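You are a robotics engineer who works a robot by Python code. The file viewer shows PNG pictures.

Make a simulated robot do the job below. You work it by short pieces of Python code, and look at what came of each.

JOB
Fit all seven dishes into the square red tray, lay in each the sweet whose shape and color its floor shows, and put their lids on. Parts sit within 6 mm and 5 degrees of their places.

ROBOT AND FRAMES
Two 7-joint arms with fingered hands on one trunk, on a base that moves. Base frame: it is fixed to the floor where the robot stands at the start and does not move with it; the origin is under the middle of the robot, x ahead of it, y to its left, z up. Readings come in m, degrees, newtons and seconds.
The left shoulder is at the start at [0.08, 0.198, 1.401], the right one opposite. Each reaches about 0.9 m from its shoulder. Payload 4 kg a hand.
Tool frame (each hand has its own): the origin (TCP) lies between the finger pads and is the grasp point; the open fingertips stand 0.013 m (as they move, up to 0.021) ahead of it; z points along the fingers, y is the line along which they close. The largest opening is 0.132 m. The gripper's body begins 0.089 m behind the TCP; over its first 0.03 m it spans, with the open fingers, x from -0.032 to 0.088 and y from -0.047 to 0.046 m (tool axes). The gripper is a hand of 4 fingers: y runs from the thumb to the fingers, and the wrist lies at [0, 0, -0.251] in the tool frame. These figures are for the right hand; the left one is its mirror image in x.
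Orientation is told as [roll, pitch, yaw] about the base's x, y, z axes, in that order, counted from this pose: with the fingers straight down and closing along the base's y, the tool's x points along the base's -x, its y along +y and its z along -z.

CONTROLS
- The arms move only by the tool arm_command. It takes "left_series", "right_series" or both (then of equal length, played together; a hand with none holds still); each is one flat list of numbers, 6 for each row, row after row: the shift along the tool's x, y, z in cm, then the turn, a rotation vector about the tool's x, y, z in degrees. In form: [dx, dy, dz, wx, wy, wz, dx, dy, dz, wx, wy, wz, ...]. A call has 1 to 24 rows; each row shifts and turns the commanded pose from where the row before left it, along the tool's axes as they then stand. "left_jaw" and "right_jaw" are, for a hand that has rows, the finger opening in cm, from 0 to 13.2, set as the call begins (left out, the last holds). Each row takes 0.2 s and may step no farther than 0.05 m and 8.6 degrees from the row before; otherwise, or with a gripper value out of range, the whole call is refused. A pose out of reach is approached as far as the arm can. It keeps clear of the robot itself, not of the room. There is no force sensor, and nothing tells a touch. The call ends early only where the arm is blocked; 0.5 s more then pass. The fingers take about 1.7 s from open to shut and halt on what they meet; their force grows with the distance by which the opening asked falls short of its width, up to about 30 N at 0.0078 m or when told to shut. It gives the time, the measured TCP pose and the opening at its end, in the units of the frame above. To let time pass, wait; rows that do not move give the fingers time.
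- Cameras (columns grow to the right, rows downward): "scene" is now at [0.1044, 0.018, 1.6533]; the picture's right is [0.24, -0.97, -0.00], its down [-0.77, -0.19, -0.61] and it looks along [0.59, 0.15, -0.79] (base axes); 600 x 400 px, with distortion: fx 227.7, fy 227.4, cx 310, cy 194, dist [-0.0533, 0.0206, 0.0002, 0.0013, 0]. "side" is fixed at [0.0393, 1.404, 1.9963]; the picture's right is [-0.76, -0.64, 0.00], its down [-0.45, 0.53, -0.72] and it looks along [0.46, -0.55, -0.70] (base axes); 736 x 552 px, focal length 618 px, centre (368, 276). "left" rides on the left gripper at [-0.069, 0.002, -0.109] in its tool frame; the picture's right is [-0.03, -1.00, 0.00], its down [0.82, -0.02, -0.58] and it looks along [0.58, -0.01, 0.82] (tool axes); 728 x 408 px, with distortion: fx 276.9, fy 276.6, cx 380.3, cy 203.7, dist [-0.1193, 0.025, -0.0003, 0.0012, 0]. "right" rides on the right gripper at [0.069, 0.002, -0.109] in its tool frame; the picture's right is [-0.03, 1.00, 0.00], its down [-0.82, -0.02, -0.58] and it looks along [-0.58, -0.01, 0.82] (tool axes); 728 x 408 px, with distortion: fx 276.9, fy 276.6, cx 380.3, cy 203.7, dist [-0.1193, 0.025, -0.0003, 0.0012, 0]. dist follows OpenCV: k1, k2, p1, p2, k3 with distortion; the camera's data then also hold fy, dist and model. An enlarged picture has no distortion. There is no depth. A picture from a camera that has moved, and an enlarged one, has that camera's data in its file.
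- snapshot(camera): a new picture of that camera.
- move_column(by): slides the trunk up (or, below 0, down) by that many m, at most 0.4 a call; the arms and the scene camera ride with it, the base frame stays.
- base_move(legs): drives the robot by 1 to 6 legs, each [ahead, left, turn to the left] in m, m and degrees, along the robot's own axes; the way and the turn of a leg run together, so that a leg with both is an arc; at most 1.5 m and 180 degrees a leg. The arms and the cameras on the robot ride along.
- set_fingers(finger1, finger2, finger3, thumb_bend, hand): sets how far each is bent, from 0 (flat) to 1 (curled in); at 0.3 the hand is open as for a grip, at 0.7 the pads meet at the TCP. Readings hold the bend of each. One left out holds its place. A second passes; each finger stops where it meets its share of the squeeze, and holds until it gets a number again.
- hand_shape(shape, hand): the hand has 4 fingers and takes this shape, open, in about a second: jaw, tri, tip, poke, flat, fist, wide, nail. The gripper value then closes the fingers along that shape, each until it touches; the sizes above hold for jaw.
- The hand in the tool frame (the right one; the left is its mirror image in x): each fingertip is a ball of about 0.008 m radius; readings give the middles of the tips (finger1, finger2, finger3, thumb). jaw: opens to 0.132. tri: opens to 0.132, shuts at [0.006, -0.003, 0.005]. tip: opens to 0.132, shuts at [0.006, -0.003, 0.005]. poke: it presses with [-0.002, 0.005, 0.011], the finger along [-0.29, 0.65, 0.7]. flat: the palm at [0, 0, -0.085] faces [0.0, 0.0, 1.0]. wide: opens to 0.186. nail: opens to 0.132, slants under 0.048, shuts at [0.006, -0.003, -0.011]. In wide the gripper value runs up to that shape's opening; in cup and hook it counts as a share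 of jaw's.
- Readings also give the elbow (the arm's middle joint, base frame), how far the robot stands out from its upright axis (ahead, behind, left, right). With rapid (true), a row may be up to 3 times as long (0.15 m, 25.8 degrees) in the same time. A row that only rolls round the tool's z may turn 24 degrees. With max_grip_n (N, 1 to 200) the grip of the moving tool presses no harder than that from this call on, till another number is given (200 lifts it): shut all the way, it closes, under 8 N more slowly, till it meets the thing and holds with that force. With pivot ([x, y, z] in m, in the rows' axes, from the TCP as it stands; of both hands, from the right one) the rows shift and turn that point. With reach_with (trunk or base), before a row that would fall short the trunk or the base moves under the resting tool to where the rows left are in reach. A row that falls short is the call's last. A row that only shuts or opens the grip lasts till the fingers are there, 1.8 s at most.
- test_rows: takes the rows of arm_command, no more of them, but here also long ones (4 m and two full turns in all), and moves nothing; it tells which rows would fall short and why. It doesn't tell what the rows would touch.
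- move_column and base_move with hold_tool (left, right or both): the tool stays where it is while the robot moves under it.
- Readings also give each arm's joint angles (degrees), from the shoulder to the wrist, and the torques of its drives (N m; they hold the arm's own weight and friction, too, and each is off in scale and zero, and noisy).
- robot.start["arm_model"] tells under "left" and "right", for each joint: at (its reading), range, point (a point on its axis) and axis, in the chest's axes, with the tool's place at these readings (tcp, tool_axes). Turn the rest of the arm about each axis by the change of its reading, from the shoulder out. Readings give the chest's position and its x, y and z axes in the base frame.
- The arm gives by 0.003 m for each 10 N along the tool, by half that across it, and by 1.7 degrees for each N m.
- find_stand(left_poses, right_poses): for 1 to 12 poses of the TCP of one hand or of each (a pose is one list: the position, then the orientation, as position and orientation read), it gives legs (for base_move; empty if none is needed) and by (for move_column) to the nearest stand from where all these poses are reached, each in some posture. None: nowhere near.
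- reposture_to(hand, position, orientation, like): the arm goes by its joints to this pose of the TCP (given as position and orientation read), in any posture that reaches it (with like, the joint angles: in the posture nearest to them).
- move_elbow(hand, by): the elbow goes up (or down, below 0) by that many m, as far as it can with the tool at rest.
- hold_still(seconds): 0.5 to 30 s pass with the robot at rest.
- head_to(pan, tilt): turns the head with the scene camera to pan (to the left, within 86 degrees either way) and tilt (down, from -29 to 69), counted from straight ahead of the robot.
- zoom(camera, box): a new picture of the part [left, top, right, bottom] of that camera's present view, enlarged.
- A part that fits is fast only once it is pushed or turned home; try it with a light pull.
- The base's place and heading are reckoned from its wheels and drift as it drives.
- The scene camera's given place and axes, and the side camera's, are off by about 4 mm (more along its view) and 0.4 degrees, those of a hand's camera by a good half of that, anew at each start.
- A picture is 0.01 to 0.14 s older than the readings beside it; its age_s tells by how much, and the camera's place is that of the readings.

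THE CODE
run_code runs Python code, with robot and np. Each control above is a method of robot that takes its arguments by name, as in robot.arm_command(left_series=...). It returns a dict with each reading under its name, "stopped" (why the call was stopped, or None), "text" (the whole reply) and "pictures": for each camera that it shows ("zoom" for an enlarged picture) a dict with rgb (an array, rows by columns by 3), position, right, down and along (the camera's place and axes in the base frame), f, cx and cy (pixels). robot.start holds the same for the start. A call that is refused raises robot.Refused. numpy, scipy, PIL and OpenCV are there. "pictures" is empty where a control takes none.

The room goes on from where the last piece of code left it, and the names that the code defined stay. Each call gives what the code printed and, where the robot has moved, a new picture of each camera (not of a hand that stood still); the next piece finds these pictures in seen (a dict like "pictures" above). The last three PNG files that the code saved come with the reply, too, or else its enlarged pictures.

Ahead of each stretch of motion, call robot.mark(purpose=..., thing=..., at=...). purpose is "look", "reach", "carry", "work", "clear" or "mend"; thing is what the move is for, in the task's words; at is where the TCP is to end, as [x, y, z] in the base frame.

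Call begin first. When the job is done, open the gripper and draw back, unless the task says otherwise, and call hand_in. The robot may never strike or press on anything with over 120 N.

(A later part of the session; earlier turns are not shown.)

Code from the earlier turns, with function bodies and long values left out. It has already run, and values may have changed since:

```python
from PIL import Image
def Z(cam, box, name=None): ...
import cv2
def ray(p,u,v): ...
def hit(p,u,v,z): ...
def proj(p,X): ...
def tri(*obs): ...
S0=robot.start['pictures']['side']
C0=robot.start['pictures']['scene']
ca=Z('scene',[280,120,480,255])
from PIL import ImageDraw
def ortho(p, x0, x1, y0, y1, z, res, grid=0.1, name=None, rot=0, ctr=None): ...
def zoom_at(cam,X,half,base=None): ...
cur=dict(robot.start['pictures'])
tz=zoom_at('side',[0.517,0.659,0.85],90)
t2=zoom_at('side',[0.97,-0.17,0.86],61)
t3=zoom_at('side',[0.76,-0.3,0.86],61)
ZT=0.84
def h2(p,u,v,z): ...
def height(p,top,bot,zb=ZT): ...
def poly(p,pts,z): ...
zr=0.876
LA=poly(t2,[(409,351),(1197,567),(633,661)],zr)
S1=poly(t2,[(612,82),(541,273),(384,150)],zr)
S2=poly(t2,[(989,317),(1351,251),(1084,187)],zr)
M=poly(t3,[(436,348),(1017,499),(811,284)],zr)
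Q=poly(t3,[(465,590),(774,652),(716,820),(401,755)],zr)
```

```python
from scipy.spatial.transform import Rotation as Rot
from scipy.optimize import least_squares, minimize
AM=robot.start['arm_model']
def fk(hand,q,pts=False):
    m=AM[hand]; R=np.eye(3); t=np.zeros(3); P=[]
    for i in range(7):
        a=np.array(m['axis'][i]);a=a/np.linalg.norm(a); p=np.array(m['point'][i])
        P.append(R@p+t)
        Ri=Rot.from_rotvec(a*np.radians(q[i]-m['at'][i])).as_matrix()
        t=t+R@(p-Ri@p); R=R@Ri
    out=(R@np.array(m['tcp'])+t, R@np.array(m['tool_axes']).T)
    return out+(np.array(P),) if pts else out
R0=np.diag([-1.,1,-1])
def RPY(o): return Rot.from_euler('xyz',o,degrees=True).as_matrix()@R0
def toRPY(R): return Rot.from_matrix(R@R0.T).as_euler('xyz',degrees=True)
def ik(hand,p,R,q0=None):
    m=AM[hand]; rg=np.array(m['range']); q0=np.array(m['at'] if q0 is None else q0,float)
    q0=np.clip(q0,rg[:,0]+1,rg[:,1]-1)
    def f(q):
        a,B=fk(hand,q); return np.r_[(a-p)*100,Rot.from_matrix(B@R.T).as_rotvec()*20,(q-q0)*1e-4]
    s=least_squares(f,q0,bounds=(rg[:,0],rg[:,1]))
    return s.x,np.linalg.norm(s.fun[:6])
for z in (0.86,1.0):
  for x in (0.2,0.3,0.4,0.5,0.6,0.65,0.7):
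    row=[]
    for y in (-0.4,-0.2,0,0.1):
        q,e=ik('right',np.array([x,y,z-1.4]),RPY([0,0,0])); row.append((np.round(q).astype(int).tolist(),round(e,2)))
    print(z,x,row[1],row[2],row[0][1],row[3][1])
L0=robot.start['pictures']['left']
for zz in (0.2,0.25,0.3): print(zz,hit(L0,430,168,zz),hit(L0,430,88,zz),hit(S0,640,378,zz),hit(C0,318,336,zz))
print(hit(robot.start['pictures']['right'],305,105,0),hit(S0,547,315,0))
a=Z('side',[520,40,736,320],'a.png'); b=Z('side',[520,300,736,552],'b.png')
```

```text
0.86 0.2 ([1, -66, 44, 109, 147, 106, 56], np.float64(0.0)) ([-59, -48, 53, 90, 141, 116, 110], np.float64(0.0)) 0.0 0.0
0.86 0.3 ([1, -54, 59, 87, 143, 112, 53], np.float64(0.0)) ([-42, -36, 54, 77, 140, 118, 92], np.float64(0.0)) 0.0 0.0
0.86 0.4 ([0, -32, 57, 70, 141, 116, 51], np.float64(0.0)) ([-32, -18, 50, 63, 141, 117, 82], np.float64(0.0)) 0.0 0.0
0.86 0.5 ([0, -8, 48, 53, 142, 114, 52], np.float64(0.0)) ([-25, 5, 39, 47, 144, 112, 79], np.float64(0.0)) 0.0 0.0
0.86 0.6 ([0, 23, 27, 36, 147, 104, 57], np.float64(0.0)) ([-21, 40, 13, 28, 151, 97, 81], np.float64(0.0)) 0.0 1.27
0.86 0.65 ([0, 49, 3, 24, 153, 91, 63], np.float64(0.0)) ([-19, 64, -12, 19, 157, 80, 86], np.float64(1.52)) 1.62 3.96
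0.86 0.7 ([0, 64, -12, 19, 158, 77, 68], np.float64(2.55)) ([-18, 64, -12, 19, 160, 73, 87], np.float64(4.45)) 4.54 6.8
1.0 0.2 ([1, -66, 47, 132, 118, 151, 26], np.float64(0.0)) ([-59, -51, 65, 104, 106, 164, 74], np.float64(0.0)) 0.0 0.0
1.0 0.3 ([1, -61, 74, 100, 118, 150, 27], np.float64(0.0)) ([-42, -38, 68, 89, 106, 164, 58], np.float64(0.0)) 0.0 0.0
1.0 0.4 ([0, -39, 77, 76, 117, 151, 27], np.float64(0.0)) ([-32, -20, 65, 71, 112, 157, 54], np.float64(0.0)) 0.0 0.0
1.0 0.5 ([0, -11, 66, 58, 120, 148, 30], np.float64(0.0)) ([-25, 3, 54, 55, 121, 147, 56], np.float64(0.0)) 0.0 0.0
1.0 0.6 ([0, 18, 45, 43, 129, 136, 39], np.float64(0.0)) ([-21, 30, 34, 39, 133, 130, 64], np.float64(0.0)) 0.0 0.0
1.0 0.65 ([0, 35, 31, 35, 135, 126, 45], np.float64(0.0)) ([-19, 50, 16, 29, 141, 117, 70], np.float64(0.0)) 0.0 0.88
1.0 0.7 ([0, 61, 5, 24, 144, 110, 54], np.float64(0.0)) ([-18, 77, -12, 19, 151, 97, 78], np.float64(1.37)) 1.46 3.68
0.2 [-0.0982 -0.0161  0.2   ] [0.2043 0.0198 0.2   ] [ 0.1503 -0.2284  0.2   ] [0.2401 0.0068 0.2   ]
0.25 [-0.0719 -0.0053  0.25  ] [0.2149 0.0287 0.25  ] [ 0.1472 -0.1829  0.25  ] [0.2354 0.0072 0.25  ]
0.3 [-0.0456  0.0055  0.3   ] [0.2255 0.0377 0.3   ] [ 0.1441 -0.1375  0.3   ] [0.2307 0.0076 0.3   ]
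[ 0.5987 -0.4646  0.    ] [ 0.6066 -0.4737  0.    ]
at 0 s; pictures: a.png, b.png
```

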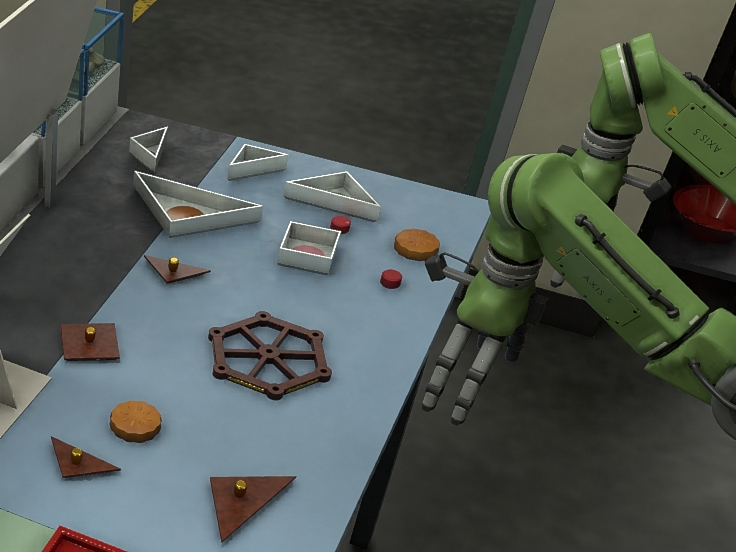

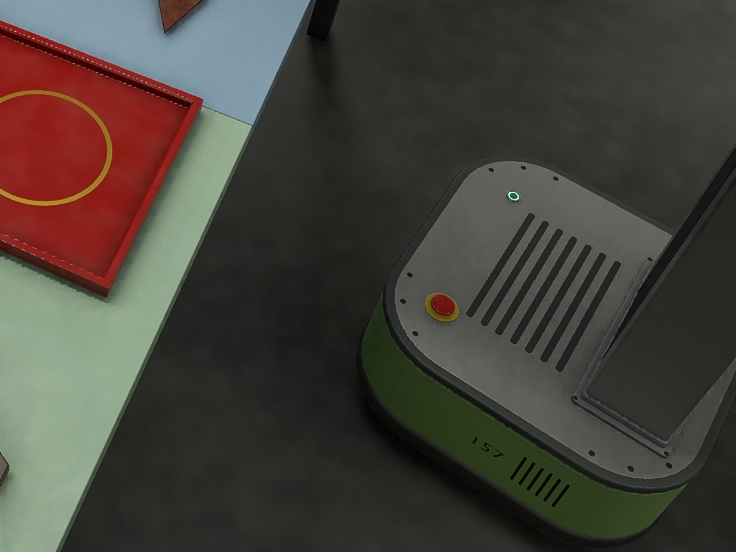

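```python
TC=np.array([0.5157,0.6582]); TH=12.0
def Rz(a): a=np.radians(a); return np.array([[np.cos(a),-np.sin(a)],[np.sin(a),np.cos(a)]])
def T2W(p): return TC+Rz(TH)@np.array(p[:2])
def W2T(p): return Rz(-TH)@(np.array(p[:2])-TC)
def wrap(a): return (a+180)%360-180
last=dict(robot.start)
def upd(r):
    global last
    last={**last,**{k:v for k,v in r.items() if k!='pictures'}}
    for k,v in (r.get('pictures') or {}).items(): cur[k]=v
    if r.get('stopped'): print('STOPPED:',r['stopped'])
    return r
def pose(h): return np.array(last[h+'_position']),RPY(last[h+'_orientation'])
def show(*hs):
    for h in hs or ('left','right'):
        print(h,last[h+'_position'],last[h+'_orientation'],'gap',last[h+'_finger_gap'],'q',last[h+'_joint angles'])
    print('t',last['time_s'],'base',last['robot x, y, heading'],'chest',last['chest position'])
def base_pose():
    c=np.array(last['chest position']); a=np.array(last['chest axes'])
    return np.array([c[0],c[1],np.degrees(np.arctan2(a[0][1],a[0][0]))])
def leg_to(frm,to):
    d=Rz(-frm[2])@(np.array(to[:2])-np.array(frm[:2])); th=wrap(to[2]-frm[2]); t=np.radians(th)
    if abs(t)>1e-4:
        V=np.array([[np.sin(t),-(1-np.cos(t))],[1-np.cos(t),np.sin(t)]])/t; d=np.linalg.solve(V,d)
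    return [float(d[0]),float(d[1]),float(th)]
def chk(hand,standT,pT,z,yaws,head=0,chest=1.4):
    p=Rz(-head)@(np.array(pT)-np.array(standT))
    for yw in yaws:
        best=None
        for q7 in (-120,0,120):
            q0=list(AM[hand]['at']); q0[6]=q7; q0[4]=135;q0[5]=120
            q,e=ik(hand,np.r_[p,z-chest],RPY([0,0,yw-head]),q0)
            if best is None or e<best[1]-1e-3: best=(q,e)
        print(hand,p.round(3),z,yw,best[0].round(0),round(best[1],2))
for n,P in dict(LA=LA,S1=S1,S2=S2,M=M,Q=Q).items(): print(n,[W2T(p).round(4).tolist() for p in P])
st=(-0.25,-0.80)
chk('left',st,(0.268,-0.934),0.868,[0,180]); chk('left',st,(0.268,-0.934),1.0,[180])
chk('right',st,(0.058,-1.025),0.868,[0,180])
st=(-0.38,0)
chk('left',st,(0.12,0),0.873,[90,-90]); chk('left',st,(0,0.12),0.873,[0,180]);chk('right',st,(-0.06,-0.06),0.873,[-45,135])
```

```text
LA [[0.3868, -0.9348], [0.1498, -0.9335], [0.2684, -0.8173]]
S1 [[0.3957, -1.1043], [0.3706, -0.9922], [0.4396, -1.0351]]
S2 [[0.2474, -1.0304], [0.1677, -1.1148], [0.249, -1.1127]]
M [[0.1415, -1.0245], [-0.0249, -1.0251], [0.0584, -1.1079]]
Q [[0.0941, -0.9104], [0.0115, -0.9208], [0.0014, -0.838], [0.0835, -0.8276]]
left [ 0.518 -0.134] 0.868 0 [-37.  34.  21.  27. 150.  99. -83.] 0.0
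left [ 0.518 -0.134] 0.868 180 [-37.  35.  17.  32. 149. 101.  96.] 0.0
left [ 0.518 -0.134] 1.0 180 [-37.  30.  30.  46. 130. 135.  77.] 0.0
right [ 0.308 -0.225] 0.868 0 [  7. -50.  56.  89. 141. 117.  44.] 0.0
right [ 0.308 -0.225] 0.868 180 [   7.  -62.   76.   74.  146.  106. -131.] 0.0
left [0.5 0. ] 0.873 90 [-25.   4.  44.  45. 143. 114. -12.] 0.0
left [0.5 0. ] 0.873 -90 [-25.   5.  40.  49. 142. 115. 167.] 0.0
left [0.38 0.12] 0.873 0 [ -14.  -42.   73.   61.  143.  112. -112.] 0.0
left [0.38 0.12] 0.873 180 [-14. -33.  54.  77. 138. 122.  62.] 0.0
right [ 0.32 -0.06] 0.873 -45 [-30. -43.  61.  78. 140. 118. 125.] 0.0
right [ 0.32 -0.06] 0.873 135 [-30. -47.  68.  73. 142. 115. -53.] 0.0
at 0 s; pictures: none, as the robot has not moved
```

```python
tgt=np.r_[T2W((-0.25,-0.79)),12.0]
leg=leg_to(base_pose(),tgt); print(leg,tgt)
robot.mark(purpose='reach',thing='large and medium triangle dishes',at=[0.972,-0.2,0.868])
r=upd(robot.base_move(legs=[leg])); print(r['text']); print(base_pose())
```

```text
[0.41562801075258965, -0.2110194684225992, 12.0] [ 0.4354 -0.1665 12.    ]
time_s: 3.4
left_position: [0.7227, 0.0925, 1.052]
left_orientation: [0.0, 0.2, 12.0]
left_finger_gap: 0.1319
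left_shape: jaw
left_bend: [0.3, 0.3, 0.3, 0.3]
left_fingertips: [[-0.0177, 0.0745, 0.0046], [0.0178, 0.0742, 0.0053], [0.0184, -0.0738, 0.005], [-0.018, -0.0741, 0.0052]]
left_joint angles: [-1.9, -62.3, 94.1, 85.1, 109.9, 159.5, -158.2]
left_joint torques: [0.06, 1.23, 11.43, 5.34, 0.07, -0.24, 0.22]
left_elbow: [0.4388, 0.0373, 1.1987]
right_position: [0.8136, -0.2316, 1.0522]
right_orientation: [0.1, 0.2, 12.0]
right_finger_gap: 0.1317
right_shape: jaw
right_bend: [0.3, 0.3, 0.3, 0.3]
right_fingertips: [[0.0178, 0.0735, 0.0041], [-0.0178, 0.0738, 0.0056], [-0.0178, -0.0731, 0.0057], [0.0182, -0.0743, 0.0048]]
right_joint angles: [-10.4, -53.8, 92.4, 79.3, 105.8, 163.9, 26.2]
right_joint torques: [-0.48, 2.59, 11.63, 4.86, 0.02, -0.08, 0.0]
right_elbow: [0.5489, -0.3401, 1.1947]
trunk travel left (down, up): [-0.81, 0.03]
robot x, y, heading: [0.431, -0.1649, 11.9]
stands out: [0.435, 0.275, 0.275, 0.284]
chest position: [0.4325, -0.1636, 1.4013]
chest axes: [[0.9781, 0.2079, -0.0018], [-0.2079, 0.9781, 0.0004], [0.0018, 0.0, 1.0]]
head pan, tilt: [13.8, 52.4]
[ 0.4325 -0.1636 11.9999]
at 3 s; pictures: scene, right, left, side
```

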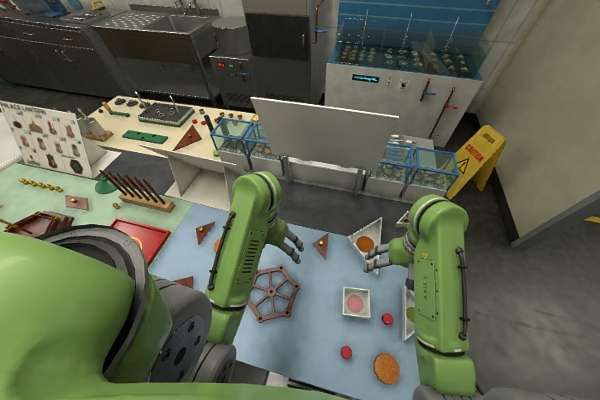

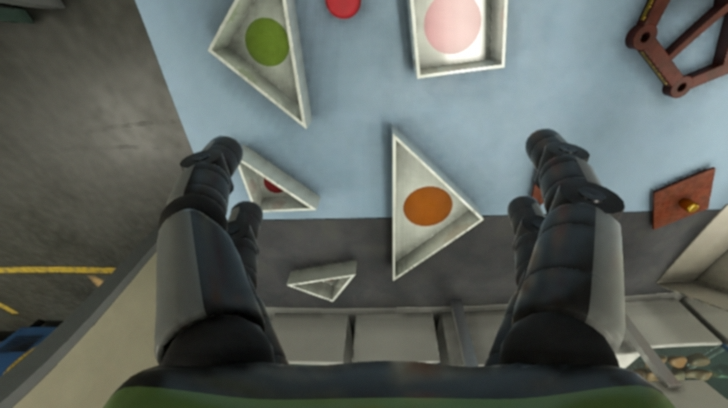

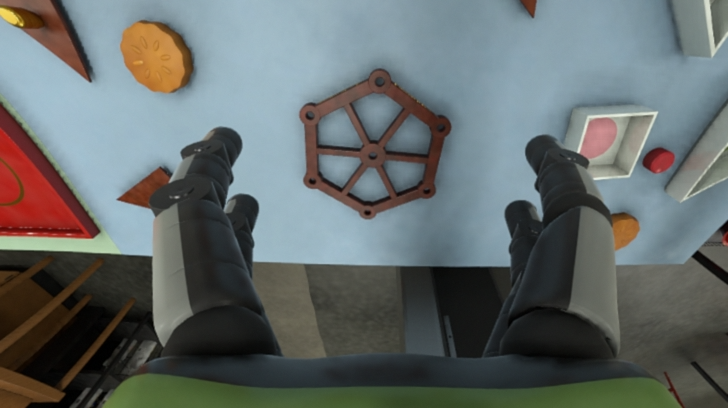

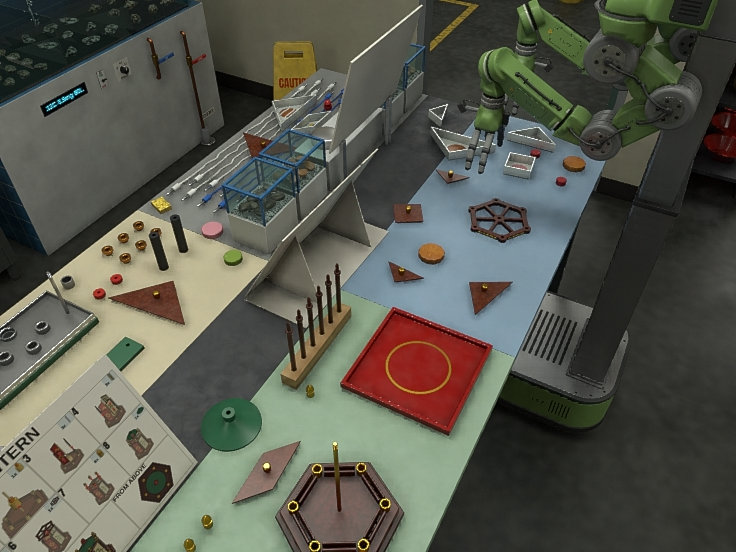

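```python
from scipy import ndimage as ndi
U=0.06
def inset(P,d):
    P=np.array(P,float);n=len(P);out=[]
    for i in range(n):
        a,b,c=P[i-1],P[i],P[(i+1)%n]
        e1=(b-a)/np.linalg.norm(b-a);e2=(c-b)/np.linalg.norm(c-b)
        n1=np.array([-e1[1],e1[0]]);n2=np.array([-e2[1],e2[0]])
        out.append(b+d*(n1+n2)/(1+n1@n2))
    return np.array(out)
s2=np.sqrt(2)
# local frames: first edge along x, its middle at the origin, body toward +y (counter-clockwise)
SH={'L':np.array([[-2,0],[2,0],[0,2]])*U,'M':np.array([[-s2,0],[s2,0],[0,s2]])*U,'S':np.array([[-1,0],[1,0],[0,1]])*U,
    'Q':np.array([[-s2/2,0],[s2/2,0],[s2/2,s2],[-s2/2,s2]])*U,'P':np.array([[-1,0],[1,0],[0,1],[-2,1]])*U}
GAP=0.0006; WALL=0.0025; DH=0.032
def place(P,ps): return np.array(P)@Rz(ps[2]).T+np.array(ps[:2])
def P3(P,z): return np.c_[P,np.full(len(P),z)]
def gray(p):
    if '_g' not in p: p['_g']=ndi.gaussian_filter(p['rgb'].astype(float).mean(2),0.7)
    return p['_g']
def samp(im,uv): return ndi.map_coordinates(im,[uv[...,1],uv[...,0]],order=1,mode='nearest')
def ridge_obs(p,V,rng,w=WALL,step=0.003,mask=None,thr=6,edges=None):
    # V: 3D centre line polygon. returns edge index, pixel
    g=gray(p);H,W=g.shape;out=[];n=len(V)
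    N=np.cross(V[1]-V[0],V[2]-V[1]);N/=np.linalg.norm(N)
    for i in range(n):
        if edges is not None and i not in edges: continue
        a,b=V[i],V[(i+1)%n];L=np.linalg.norm(b-a);e=(b-a)/L;nn=np.cross(N,e)
        for s in np.arange(0.007,L-0.007,step):
            c=a+e*s; o=np.arange(-rng-w,rng+w+1e-6,0.0001)
            if (c-p['position'])@p['along']<0.03: continue
            uv=proj(p,c+o[:,None]*nn)
            if uv[:,0].min()<1 or uv[:,0].max()>W-2 or uv[:,1].min()<1 or uv[:,1].max()>H-2: continue
            I=ndi.uniform_filter1d(samp(g,uv),int(w/0.0001*0.6)); k=int(round(w/0.0001))
            sc=I[k:-k]-np.maximum(I[:-2*k],I[2*k:]); j=int(np.argmax(sc))
            if sc[j]<thr or j==0 or j==len(sc)-1: continue
            # centre between the two flanks
            raw=samp(g,uv); dI=ndi.gaussian_filter1d(raw,2,order=1); jj=j+k
            l=jj-k+int(np.argmax(dI[jj-k:jj])); r=jj+int(np.argmin(dI[jj:jj+k]))
            out.append((i,proj(p,c+(o[l]+o[r])/2*nn)[0],(r-l)*0.0001))
    return out
def line_res(p,V,obs):
    n=len(V);res=[]
    for i,o,d in obs:
        a,b=V[i],V[(i+1)%n];m=np.cross(b-a,d);res.append((a-o)@m/np.linalg.norm(m))
    return np.array(res)
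def fit_poly(pics,P,ps,z,freez=False,rngs=(0.006,0.003,0.0015),tilt=False,edges=None,verbose=True,finder=ridge_obs,**kw):
    x=np.r_[ps,z,0,0].astype(float); idx=[0,1,2]+([3] if freez else [])+([4,5] if tilt else [])
    def mk(x):
        R=Rot.from_euler('xyz',[x[4],x[5],x[2]],degrees=True).as_matrix()
        return P3(P,0)@R.T+x[[0,1,3]]
    for rg in rngs:
        O=[];ws=[]
        for p in pics:
            ob=finder(p,mk(x),rg,edges=edges,**kw); ws+=[w for _,_,w in ob]
            O.append([(i,)+ray(p,*uv) for i,uv,_ in ob])
        def f(y):
            xx=x.copy();xx[idx]=y;V=mk(xx)
            return np.concatenate([line_res(p,V,o) for p,o in zip(pics,O)])*1000
        s=least_squares(f,x[idx],loss='cauchy',f_scale=rg*200,x_scale=np.array([.001,.001,.5,.001,.5,.5])[idx]); x[idx]=s.x
    if verbose:
        E=np.array([o[0] for ob in O for o in ob]); r=f(x[idx])
        print('fit',x.round(4),'n',[int(((E==i)&(abs(r)<0.6)).sum()) for i in range(len(P))],'med',[round(float(np.median(r[E==i])),2) if (E==i).any() else None for i in range(len(P))],'w %.4f'%np.median(ws))
    return x,mk(x)
def fit_dish(pics,k,ps,z=ZT+DH,**kw): return fit_poly(pics,inset(SH[k],GAP+WALL/2),ps,z,**kw)
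def overlay(p,polys,name=None,sc=1,col='magenta'):
    I=Image.fromarray(p['rgb']).resize((p['rgb'].shape[1]*sc,p['rgb'].shape[0]*sc),Image.LANCZOS);d=ImageDraw.Draw(I)
    for V in polys:
        V=np.array(V)
        for i in range(len(V)):
            X=V[i]+np.linspace(0,1,12)[:,None]*(V[(i+1)%len(V)]-V[i])
            if ((X-p['position'])@p['along']).min()<0.02: continue
            d.line([tuple((q+.5)*sc-.5) for q in proj(p,X)],fill=col)
    if name:I.save(name)
    return I
def ps_from(a,b): a=np.array(a[:2]);b=np.array(b[:2]); return np.r_[(a+b)/2,np.degrees(np.arctan2(*(b-a)[::-1]))]
init={'LA':('L',ps_from(LA[1],LA[0])),'M':('M',ps_from(M[0],M[1])),'S1':('S',ps_from(S1[1],S1[0])),'S2':('S',ps_from(S2[1],S2[0])),'Q':('Q',ps_from(Q[1],Q[0]))}
Dside={}
for n,pp in (('LA',[t2]),('S1',[t2]),('S2',[t2]),('M',[t3]),('Q',[t3])):
    k,ps=init[n]; ps=ps+np.array([0.0035,-0.006,0]); print(n,end=' '); Dside[n]=fit_dish(pp,k,ps)
cur['right']=robot.snapshot(camera='right')['pictures']['right']
rz1=Z('right',[190,0,530,190]); rz2=Z('right',[210,110,570,312])
for n,pp in (('LA',[rz2]),('S1',[rz2]),('S2',[rz2]),('M',[rz1]),('Q',[rz1])):
    print(n,end=' '); x,V=fit_dish(pp,init[n][0],Dside[n][0][:3],rngs=(0.012,0.006,0.003,0.0015)); Dside[n+'r']=(x,V)
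overlay(rz1,[Dside[n+'r'][1] for n in ('M','Q')],'a.png',2);overlay(rz2,[Dside[n+'r'][1] for n in ('LA','S1','S2')],'b.png',2)
overlay(t3,[Dside[n][1] for n in ('M','Q','S2','LA')],'c.png',2);
```

```text
LA fit [ 0.9761 -0.2063 11.8829  0.872   0.      0.    ] n [73, 50, 50] med [-0.01, -0.01, -0.03] w 0.0028
S1 fit [  1.1119  -0.294  -65.2324   0.872    0.       0.    ] n [33, 22, 22] med [-0.09, -0.27, -0.17] w 0.0030
S2 fit [ 1.0308 -0.2203 58.4176  0.872   0.      0.    ] n [1, 0, 0] med [0.0, None, None] w 0.0035
M fit [   0.7886   -0.338  -168.076     0.872     0.        0.    ] n [49, 34, 34] med [-0.04, -0.04, -0.04] w 0.0030
Q fit [ 0.761  -0.2329 19.2175  0.872   0.      0.    ] n [23, 23, 23, 23] med [-0.01, -0.09, -0.01, -0.09] w 0.0029
LA fit [ 0.9693 -0.2253 29.6766  0.872   0.      0.    ] n [0, 1, 2] med [None, -0.0, 0.0] w 0.0046
S1 fit [  1.1124  -0.2747 -65.2545   0.872    0.       0.    ] n [33, 0, 22] med [0.07, 1.06, 0.06] w 0.0040
S2 numpy/_core/fromnumeric.py:3860: RuntimeWarning: Mean of empty slice.
  return _methods._mean(a, axis=axis, dtype=dtype,
numpy/_core/_methods.py:144: RuntimeWarning: invalid value encountered in scalar divide
  ret = ret.dtype.type(ret / rcount)
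fit [ 0.7957 -0.2624 56.9794  0.872   0.      0.    ] n [0, 0, 0] med [None, None, None] w nan
M fit [   0.7937   -0.3345 -167.8249    0.872     0.        0.    ] n [1, 18, 0] med [-0.0, 0.0, None] w 0.0033
Q fit [ 0.7569 -0.2307 19.2207  0.872   0.      0.    ] n [0, 18, 6, 0] med [None, -0.01, -0.06, None] w 0.0030
at 3 s; pictures: a.png, b.png, c.png
```

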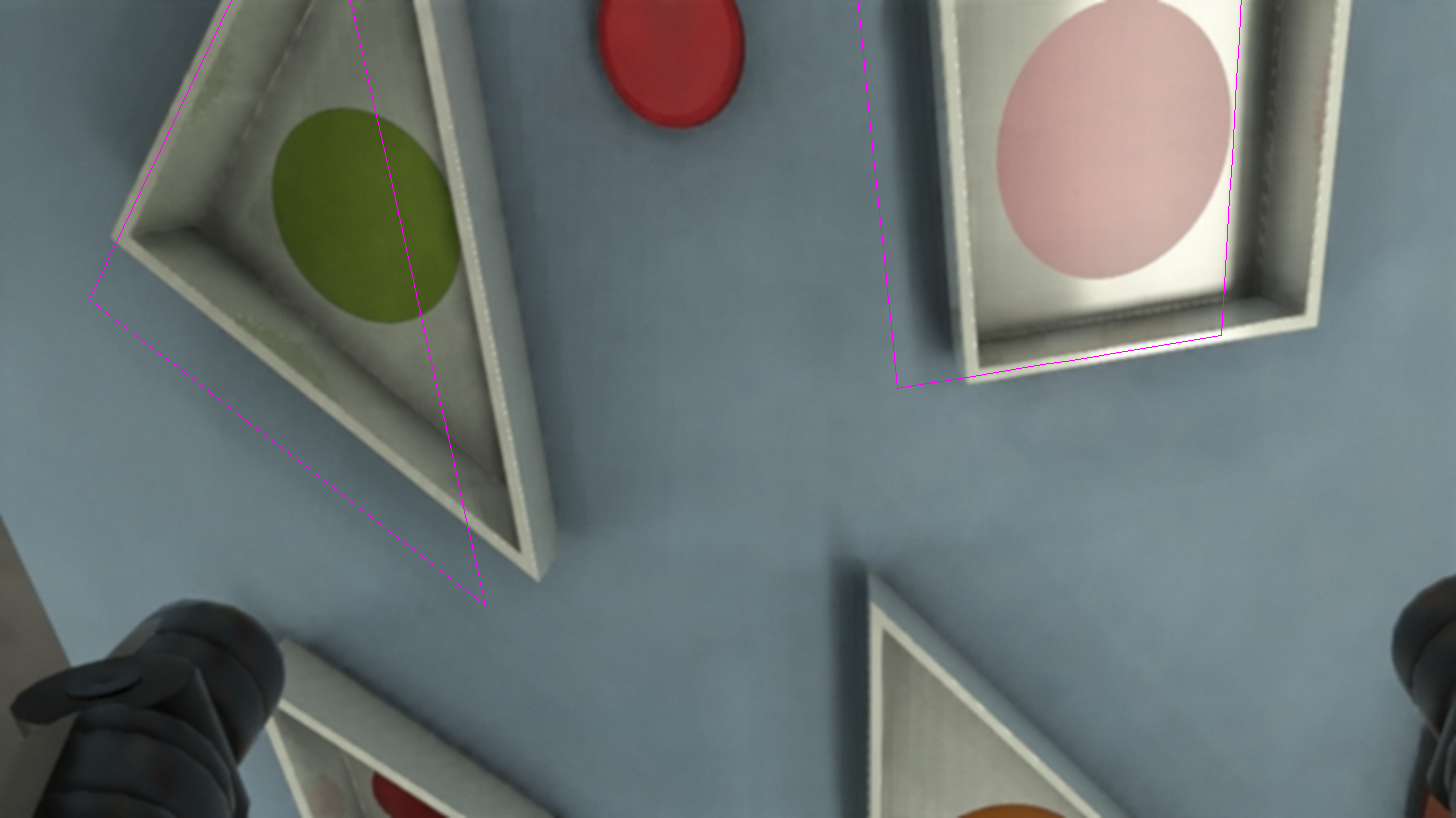

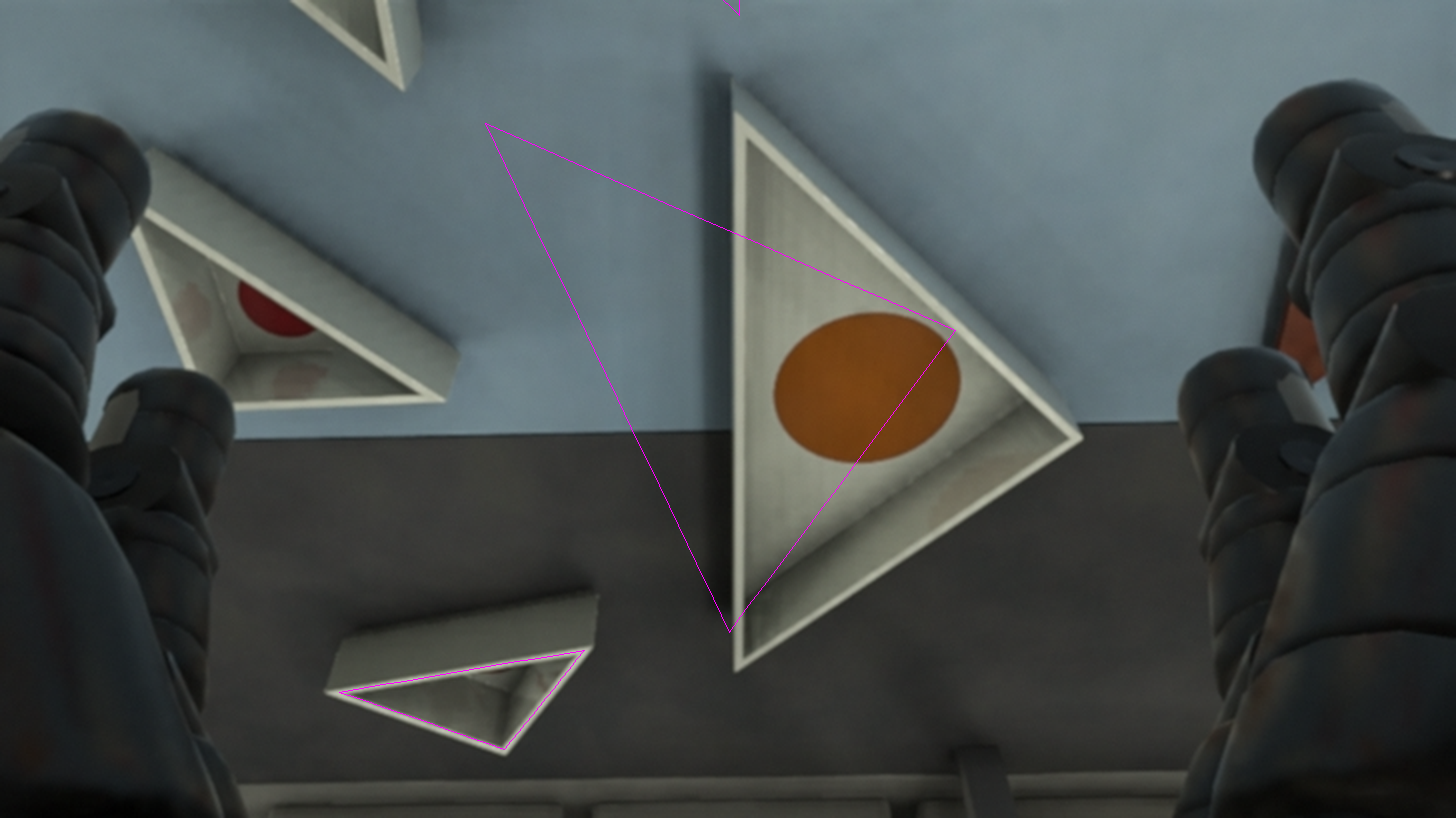

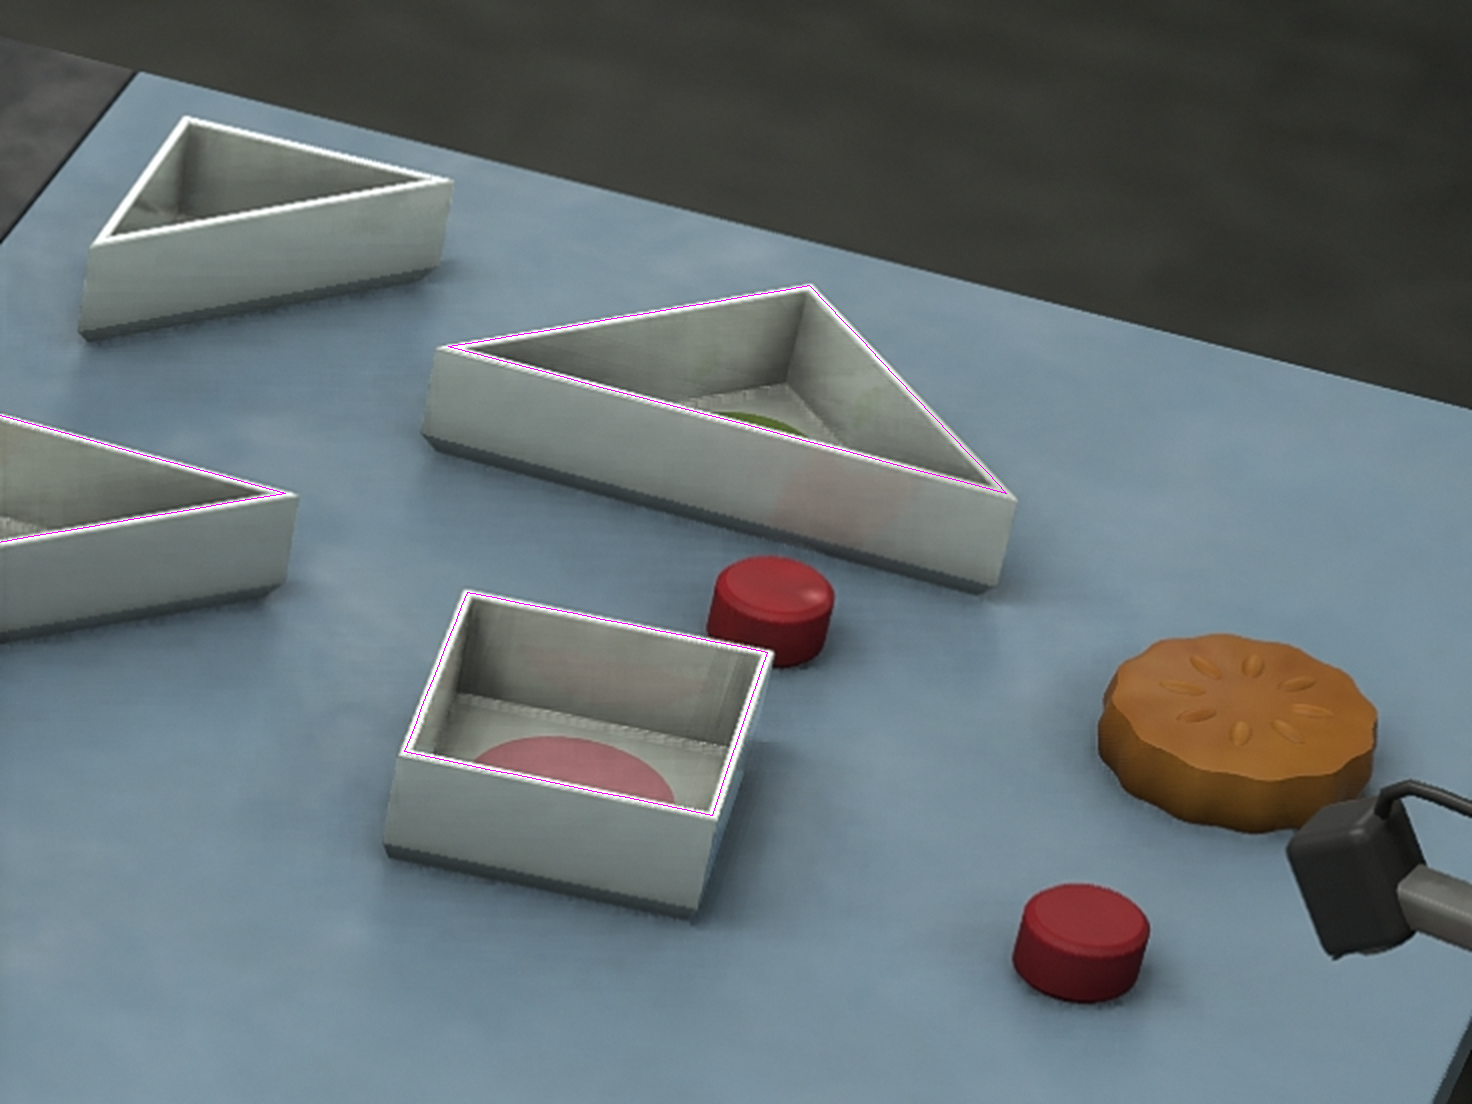

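```python
def ortho_g(p,c,half,z,res=0.0005,chan=None):
    n=int(2*half/res); xs=c[0]-half+np.arange(n)*res; ys=c[1]-half+np.arange(n)*res
    X,Y=np.meshgrid(xs,ys,indexing='ij'); P=np.stack([X.ravel(),Y.ravel(),np.full(X.size,z)],1)
    uv=proj(p,P); g=gray(p) if chan is None else chan; H,W=g.shape
    D=P-p['position']; ok=(uv[:,0]>0)&(uv[:,0]<W-1)&(uv[:,1]>0)&(uv[:,1]<H-1)&((D@p['along'])/np.linalg.norm(D,axis=1)>0.45)
    return samp(g,np.nan_to_num(uv)).reshape(n,n),ok.reshape(n,n),xs,ys
def coarse(pics,P,ps,z,rng=0.03,yr=4,ystep=1.0,edges=None):
    res=0.0005; half=np.abs(P).max()*1.0+rng+0.02; k=int(rng/res)
    G=[ortho_g(p,ps,half,z) for p in pics]; best=(-1e9,None)
    for dy in np.arange(-yr,yr+.01,ystep):
        V=place(P,[ps[0],ps[1],ps[2]+dy]); S=0
        for g,ok,xs,ys in G:
            for i in range(len(V)):
                if edges is not None and i not in edges: continue
                a,b=V[i],V[(i+1)%len(V)];L=np.linalg.norm(b-a);e=(b-a)/L;nn=np.array([-e[1],e[0]])*0.003
                for s in np.arange(0.005,L-0.004,0.005):
                    def w(c,im): ix=int(round((c[0]-xs[0])/res));iy=int(round((c[1]-ys[0])/res)); return im[ix-k:ix+k+1,iy-k:iy+k+1]
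                    c=a+e*s; S=S+np.clip(w(c,g)-np.maximum(w(c+nn,g),w(c-nn,g)),0,25)*w(c,ok)
        j=np.unravel_index(np.argmax(S),S.shape)
        if S[j]>best[0]: best=(S[j],np.array([ps[0]+(j[0]-k)*res,ps[1]+(j[1]-k)*res,ps[2]+dy]))
    return best[1]
def find_dish(pics,k,ps,z=ZT+DH,rng=0.03,yr=4,**kw):
    ps=coarse(pics,inset(SH[k],GAP+WALL/2),ps,z,rng,yr); return fit_dish(pics,k,ps,z,rngs=(0.003,0.0015,0.0012),**kw)
init['S2']=('S',ps_from(S2[0],S2[1]))
Dside['S2']=find_dish([t2],'S',init['S2'][1])
D={}
for n,pp in (('LA',[rz2]),('S1',[rz2]),('S2',[rz2]),('M',[rz1]),('Q',[rz1])):
    print(n,end=' '); D[n]=find_dish(pp,init[n][0],Dside[n][0][:3]); print('    diff',(D[n][0]-Dside[n][0])[:3])
    fit_dish(pp,init[n][0],D[n][0][:3],freez=True,rngs=(0.002,0.0012))
cur['scene']=robot.snapshot(camera='scene')['pictures']['scene']
cz=Z('scene',[325,205,430,275]); cz2=Z('scene',[320,270,425,340])
print('scene'); find_dish([cz],'L',D['LA'][0][:3]); find_dish([cz2],'Q',D['Q'][0][:3])
lz=Z('left',[540,70,728,220]); print('left'); find_dish([lz],'Q',D['Q'][0][:3]);
```

```text
fit [   0.9442   -0.3542 -121.5534    0.872     0.        0.    ] n [33, 22, 22] med [-0.15, -0.25, -0.07] w 0.0029
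LA fit [ 0.9764 -0.1844 12.0945  0.872   0.      0.    ] n [73, 50, 1] med [0.0, 0.01, -1.8] w 0.0037
    diff [0.0004 0.0219 0.2115]
fit [ 0.9811 -0.1832 12.0815  0.868   0.      0.    ] n [73, 50, 1] med [-0.02, 0.01, 0.36] w 0.0037
S1 fit [  1.1122  -0.2745 -65.276    0.872    0.       0.    ] n [33, 0, 22] med [0.02, None, -0.0] w 0.0039
    diff [ 0.0002  0.0195 -0.0436]
fit [  1.1034  -0.275  -65.2877   0.8794   0.       0.    ] n [33, 22, 22] med [-0.02, 0.0, -0.01] w 0.0039
S2 fit [   0.9399   -0.3374 -121.4911    0.872     0.        0.    ] n [33, 0, 21] med [0.01, 1.02, -0.0] w 0.0035
    diff [-0.0043  0.0167  0.0623]
fit [   0.9349   -0.3364 -121.4682    0.8784    0.        0.    ] n [33, 17, 21] med [-0.0, 0.01, 0.02] w 0.0034
M fit [   0.7804   -0.322  -167.878     0.872     0.        0.    ] n [39, 0, 34] med [-0.01, None, 0.03] w 0.0034
    diff [-0.0082  0.016   0.1981]
fit [   0.6662   -0.2592 -167.8767    1.162     0.        0.    ] n [0, 0, 0] med [None, None, None] w nan
Q fit [ 0.7508 -0.213  19.296   0.872   0.      0.    ] n [22, 23, 0, 0] med [0.01, -0.02, None, None] w 0.0030
    diff [-0.0102  0.0199  0.0785]
fit [ 0.7075 -0.2593 19.2994  1.162   0.      0.    ] n [0, 0, 0, 0] med [None, None, None, None] w nan
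scene
fit [ 0.9732 -0.1984 11.9346  0.872   0.      0.    ] n [1, 50, 38] med [0.98, 0.04, 0.1] w 0.0031
fit [ 0.7569 -0.2257 19.4441  0.872   0.      0.    ] n [23, 23, 23, 23] med [0.22, 0.27, 0.26, 0.24] w 0.0030
left
fit [ 0.7525 -0.2302 19.4473  0.872   0.      0.    ] n [23, 23, 0, 0] med [-0.02, 0.0, None, None] w 0.0034
at 3 s; pictures: 026_zoom.png, 027_zoom.png, 028_zoom.png
```

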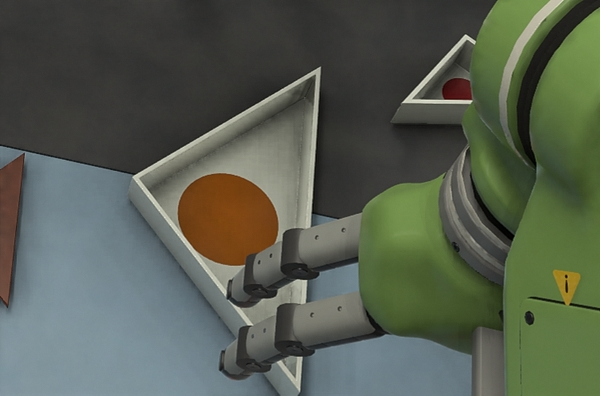

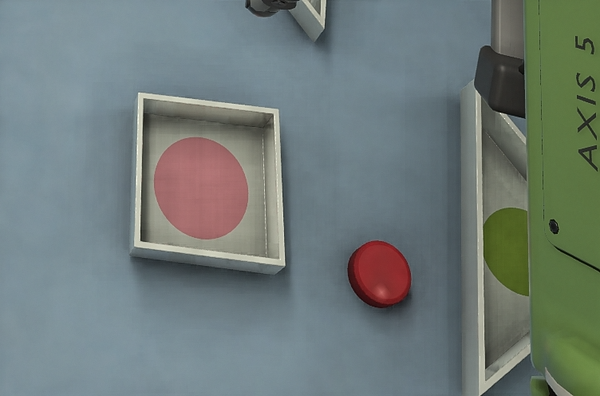

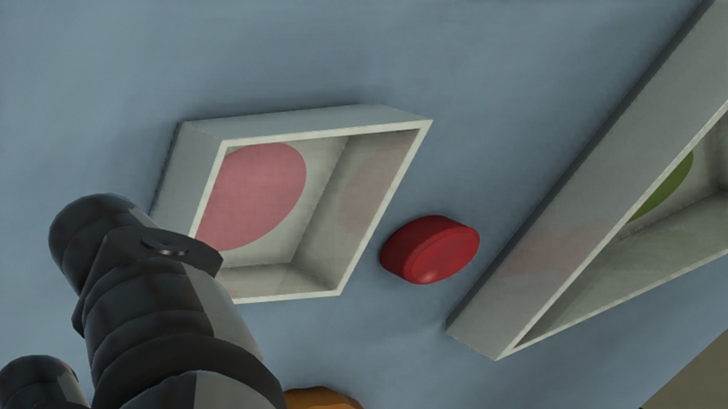

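```python
def o2(p,u,v): return (p,u/2-.25,v/2-.25)
a=tri(o2(rz1,968,383),(lz,432,120),(cz2,280,109)); b=tri(o2(rz1,1318,326),(lz,221,138),(cz2,137,92)); print(a,b,np.linalg.norm(a[0]-b[0]))
print(tri(o2(rz1,968,383),(lz,432,120)),tri(o2(rz1,1318,326),(lz,221,138)))
print(tri((lz,338,295),(cz2,286,267)))
a=tri(o2(rz2,735,673),(cz,321,67));b=tri(o2(rz2,1084,437),(cz,132,176));print(a,b,np.linalg.norm(a[0]-b[0]))
# two head views
print('scene-scene',tri((ca,331,77),(cz,321,67)),tri((ca,273,123),(cz,132,176)),tri((ca,298,208),(cz2,137,92)),tri((ca,352,205),(cz2,280,109)))
for z in (0.872,0.876,0.88,0.884):
    print(z,'right',np.linalg.norm(h2(rz1,968,383,z)-h2(rz1,1318,326,z)).round(4),np.linalg.norm(h2(rz2,735,673,z)-h2(rz2,1084,437,z)).round(4),
      'left',np.linalg.norm(hit(lz,432,120,z)-hit(lz,221,138,z)).round(4),'scene',np.linalg.norm(hit(cz2,280,109,z)-hit(cz2,137,92,z)).round(4),np.linalg.norm(hit(cz,321,67,z)-hit(cz,132,176,z)).round(4),
      'side',np.linalg.norm(h2(t3,465,590,z)-h2(t3,401,755,z)).round(4),np.linalg.norm(h2(t2,409,351,z)-h2(t2,633,661,z)).round(4))
for p in (rz1,lz,cz): print({k:v for k,v in p.items() if k not in('rgb','_g')})
```

```text
(array([ 0.7907, -0.2051,  0.8845]), [0.0054, 0.0024, 0.0065]) (array([ 0.7635, -0.1259,  0.8845]), [0.0046, 0.003, 0.0055]) 0.08375790626359743
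(array([ 0.7899, -0.2006,  0.8852]), [0.0018, 0.0018]) (array([ 0.763 , -0.1221,  0.8846]), [0.0022, 0.0022])
(array([ 0.7132, -0.2387,  0.8778]), [0.0019, 0.0019])
(array([ 1.0671, -0.1695,  0.8984]), [0.005, 0.005]) (array([ 0.9287, -0.0825,  0.9023]), [0.0034, 0.0034]) 0.16351502406148963
scene-scene (array([ 1.0758, -0.1743,  0.8917]), [0.0006, 0.0006]) (array([ 0.9401, -0.0835,  0.887 ]), [0.0012, 0.0012]) (array([ 0.7623, -0.1326,  0.8911]), [0.0014, 0.0014]) (array([ 0.7917, -0.2125,  0.8862]), [0.0013, 0.0013])
0.872 right 0.0868 0.1758 left 0.0875 scene 0.0862 0.1696 side 0.0838 0.1674
0.876 right 0.0856 0.1733 left 0.0863 scene 0.0858 0.1688 side 0.0835 0.1668
0.88 right 0.0844 0.1709 left 0.0851 scene 0.0853 0.1679 side 0.0832 0.1662
0.884 right 0.0832 0.1685 left 0.0839 scene 0.0849 0.167 side 0.0829 0.1656
{'position': array([ 0.7452, -0.2441,  1.162 ]), 'right': array([-0.1829,  0.9831, -0.0001]), 'down': array([0.8034, 0.1496, 0.5763]), 'along': array([ 0.5667,  0.1053, -0.8172]), 'f': 523.2, 'cx': 411.6, 'cy': 434.5, 'age_s': 0.036}
{'position': array([0.7924, 0.1092, 1.1611]), 'right': array([ 0.2328, -0.9725, -0.0012]), 'down': array([-0.7928, -0.1905,  0.5791]), 'along': array([-0.5634, -0.1339, -0.8153]), 'f': 649.6, 'cx': -303.0, 'cy': 363.7, 'age_s': 0.027}
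{'position': array([ 0.5306, -0.1242,  1.6532]), 'right': array([ 0.435 , -0.9005, -0.0008]), 'down': array([-0.7149, -0.3448, -0.6083]), 'along': array([ 0.5475,  0.2652, -0.7937]), 'f': 1260.7, 'cx': -79.1, 'cy': -61.0, 'age_s': 0.03}
at 3 s; pictures: none, as the robot has not moved
```

```python
from scipy.spatial.transform import Slerp
ZT=0.852; GAP=0.001
def Ryaw(y): return RPY([0,0,y])
def dense(p0,Ra,wps,blend=0.04,vmax=0.04,wmax=8.0):
    Ps=[np.array(p0,float)]+[np.array(w[0],float) for w in wps]; Rs=[Ra]+[w[1] for w in wps]
    V=[w[2] if len(w)>2 else vmax for w in wps]
    n=len(wps); K=60
    u=np.linspace(0,n,n*K+1); P=np.stack([np.interp(u,np.arange(n+1),[p[i] for p in Ps]) for i in range(3)],1)
    for j in range(1,n):
        la=np.linalg.norm(Ps[j]-Ps[j-1]);lb=np.linalg.norm(Ps[j+1]-Ps[j])
        if min(la,lb)<1e-4: continue
        fa=min(0.5,blend/la);fb=min(0.5,blend/lb)
        A=Ps[j]+(Ps[j-1]-Ps[j])*fa;B=Ps[j]+(Ps[j+1]-Ps[j])*fb
        m=(u>=j-fa)&(u<=j+fb);t=((u[m]-(j-fa))/(fa+fb))[:,None]
        P[m]=(1-t)**2*A+2*t*(1-t)*Ps[j]+t*t*B
    sl=Slerp(np.arange(n+1),Rot.from_matrix(np.array(Rs))); RR=sl(u)
    dl=np.linalg.norm(np.diff(P,axis=0),axis=1); da=np.degrees((RR[:-1].inv()*RR[1:]).magnitude())
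    v=ndi.uniform_filter1d(np.repeat(V,K).astype(float),15,mode='nearest')
    s=np.r_[0,np.cumsum(np.maximum(np.maximum(dl/v,da/wmax),1e-7))]
    return u,P,sl,s
def rows_for(p0,Ra,dn,N):
    u,P,sl,s=dn
    w=np.ones(N)
    if N>=4: w[0]=w[-1]=0.4
    if N>=7: w[0]=w[-1]=0.3; w[1]=w[-2]=0.75
    t=np.cumsum(w)/w.sum()*s[-1]; uu=np.clip(np.interp(t,s,u),0,u[-1])
    rows=[];p=np.array(p0,float);R=Ra
    for x in uu:
        q=np.array([np.interp(x,u,P[:,i]) for i in range(3)]);Q_=sl(x).as_matrix()
        rows.append(np.r_[R.T@(q-p)*100,np.degrees(Rot.from_matrix(R.T@Q_).as_rotvec())]);p,R=q,Q_
    return np.array(rows)
def plan(minrows=1,blend=0.04,vmax=0.04,wmax=8.0,**hs):
    dn={h:dense(*pose(h),w,blend,vmax,wmax) for h,w in hs.items() if w}
    c=max(d[3][-1] for d in dn.values()); N=int(np.ceil(c))
    if N>=3: N=int(np.ceil(c+1.2))
    if N>=7: N=int(np.ceil(c+1.9))
    N=max(N,minrows,1)
    return {h:rows_for(*pose(h),d,N) for h,d in dn.items()}
def go(left=None,right=None,ljaw=None,rjaw=None,minrows=1,blend=0.04,vmax=0.04,wmax=8.0,test=False,**kw):
    R=plan(minrows,blend,vmax,wmax,left=left,right=right); N=len(next(iter(R.values())))
    if test:
        a={h+'_series':[float(x) for x in r[:24].ravel()] for h,r in R.items()}
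        t=robot.test_rows(**a); print(N,'rows;',t['text'][:700]); return t
    for i in range(0,N,24):
        a={h+'_series':[float(x) for x in r[i:i+24].ravel()] for h,r in R.items()}
        if ljaw is not None and 'left' in R: a['left_jaw']=ljaw
        if rjaw is not None and 'right' in R: a['right_jaw']=rjaw
        r=upd(robot.arm_command(**a,**kw))
        if r.get('stopped'): break
    for h,w in (('left',left),('right',right)):
        if w:
            p,Rr=pose(h); print(h,N,'rows; at',p,last[h+'_orientation'],'err mm',((p-w[-1][0])*1000).round(1),'deg',np.degrees(Rot.from_matrix(Rr@w[-1][1].T).as_rotvec()).round(2),'gap',last[h+'_finger_gap'],'q',np.round(last[h+'_joint angles']).astype(int).tolist())
    return r
D={}
for n,pp in (('LA',[rz2]),('S1',[rz2]),('S2',[rz2]),('M',[rz1]),('Q',[rz1])):
    print(n,end=' '); D[n]=find_dish(pp,init[n][0],Dside[n][0][:3]+[-0.012,0.02,0],z=0.884)
print('left Q',end=' '); find_dish([lz],'Q',D['Q'][0][:3],z=0.884)
def wall_pt(ps,along=0.0): return place([[along,GAP+WALL/2]],ps)[0]
gl=wall_pt(D['LA'][0]); gr=wall_pt(D['M'][0]); print(gl,gr)
WL=[(np.r_[gl,0.935],Ryaw(12))]; WR=[(np.r_[gr,0.935],Ryaw(12.1))]
t=go(left=WL,right=WR,test=True)
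```

```text
LA fit [ 0.9626 -0.1881 12.0529  0.884   0.      0.    ] n [72, 50, 50] med [0.11, 0.26, 0.19] w 0.0035
S1 fit [  1.0972  -0.2747 -65.3287   0.884    0.       0.    ] n [32, 22, 22] med [0.02, 0.02, 0.01] w 0.0039
S2 fit [   0.9308   -0.3343 -121.4668    0.884     0.        0.    ] n [32, 17, 21] med [-0.04, -0.05, -0.06] w 0.0033
M fit [   0.7766   -0.3188 -167.886     0.884     0.        0.    ] n [38, 15, 33] med [-0.06, -0.1, -0.06] w 0.0032
Q fit [ 0.7495 -0.2151 19.3432  0.884   0.      0.    ] n [22, 23, 18, 0] med [0.05, 0.02, 0.07, None] w 0.0029
left Q fit [ 0.7532 -0.217  19.4559  0.884   0.      0.    ] n [23, 23, 12, 14] med [-0.03, -0.09, -0.06, -0.16] w 0.0033
[ 0.9621 -0.1859] [ 0.7771 -0.321 ]
12 rows; right hand would fall short: row 12 (row 12: the arm would meet the robot's body; short by 0.005 m and 0.0 degrees; another posture of the arm reaches the last pose; with reach_with the robot looks for a place from which the rows are in reach)
left fingertips at the last pose, as now bent (base frame): [[0.964, -0.11, 0.931], [0.929, -0.118, 0.931], [0.96, -0.262, 0.931], [0.995, -0.255, 0.931]]
right fingertips at the last pose, as now bent (base frame): [[0.743, -0.253, 0.93], [0.778, -0.245, 0.93], [0.809, -0.39, 0.931], [0.774, -0.397, 0.931]]
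at 3 s; pictures: scene, side
```

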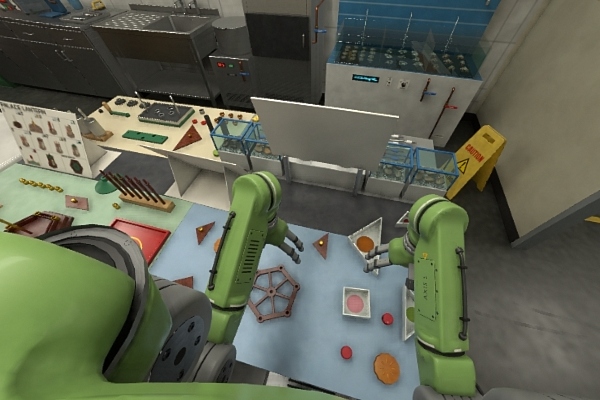

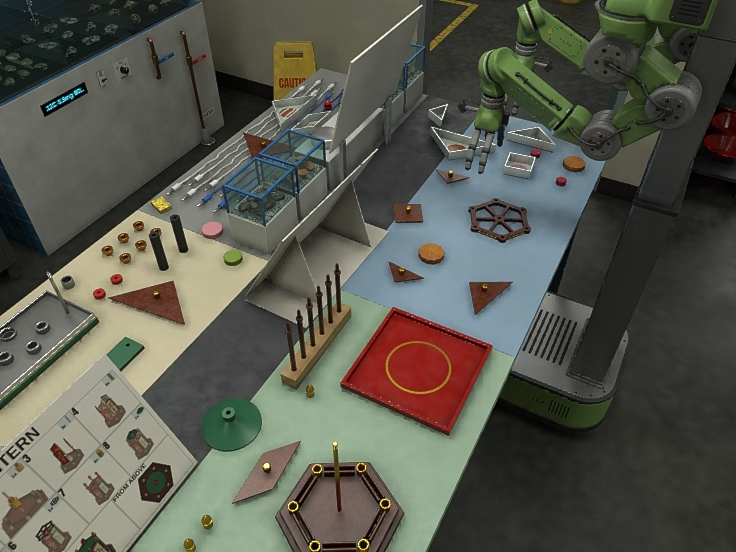

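```python
t=go(right=WR,test=True); print(t.keys())
t=go(right=WR+[(np.r_[gr,0.88],Ryaw(12.1))],test=True)
t=go(left=WL+[(np.r_[gl,0.88],Ryaw(12))],test=True)
t=go(right=[(np.r_[gr+Rz(12)@[0.02,0],0.935],Ryaw(12.1)),(np.r_[gr+Rz(12)@[0.02,0],0.88],Ryaw(12.1))],test=True)
print(robot.find_stand(left_poses=[[*gl,0.88,0,0,12]],right_poses=[[*gr,0.88,0,0,12]])['text'])
```

```text
5 rows; right hand would fall short: row 5 (row 5: the arm would meet the robot's body; short by 0.005 m and 0.0 degrees; another posture of the arm reaches the last pose; with reach_with the robot looks for a place from which the rows are in reach)
right fingertips at the last pose, as now bent (base frame): [[0.743, -0.253, 0.93], [0.778, -0.245, 0.93], [0.809, -0.39, 0.931], [0.774, -0.398, 0.931]]
dict_keys(['stopped', 'text', 'right hand would fall short', 'right fingertips at the last pose, as now bent (base frame)', 'pictures'])
8 rows; right hand would fall short: row 6 (row 6: the arm would meet the robot's body; short by 0.006 m and 0.0 degrees; another posture of the arm reaches the last pose; with reach_with the robot looks for a place from which the rows are in reach)
right fingertips at the last pose, as now bent (base frame): [[0.743, -0.253, 0.875], [0.778, -0.245, 0.875], [0.809, -0.39, 0.876], [0.774, -0.398, 0.876]]
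13 rows; every row is in reach
left fingertips at the last pose, as now bent (base frame): [[0.964, -0.11, 0.876], [0.929, -0.117, 0.876], [0.96, -0.262, 0.876], [0.995, -0.255, 0.876]]
7 rows; every row is in reach
right fingertips at the last pose, as now bent (base frame): [[0.763, -0.249, 0.875], [0.798, -0.241, 0.875], [0.829, -0.386, 0.876], [0.794, -0.393, 0.876]]
legs: [[0.0, 0.0, -15.0]]
by: -0.1
at 3 s; pictures: scene, side
```

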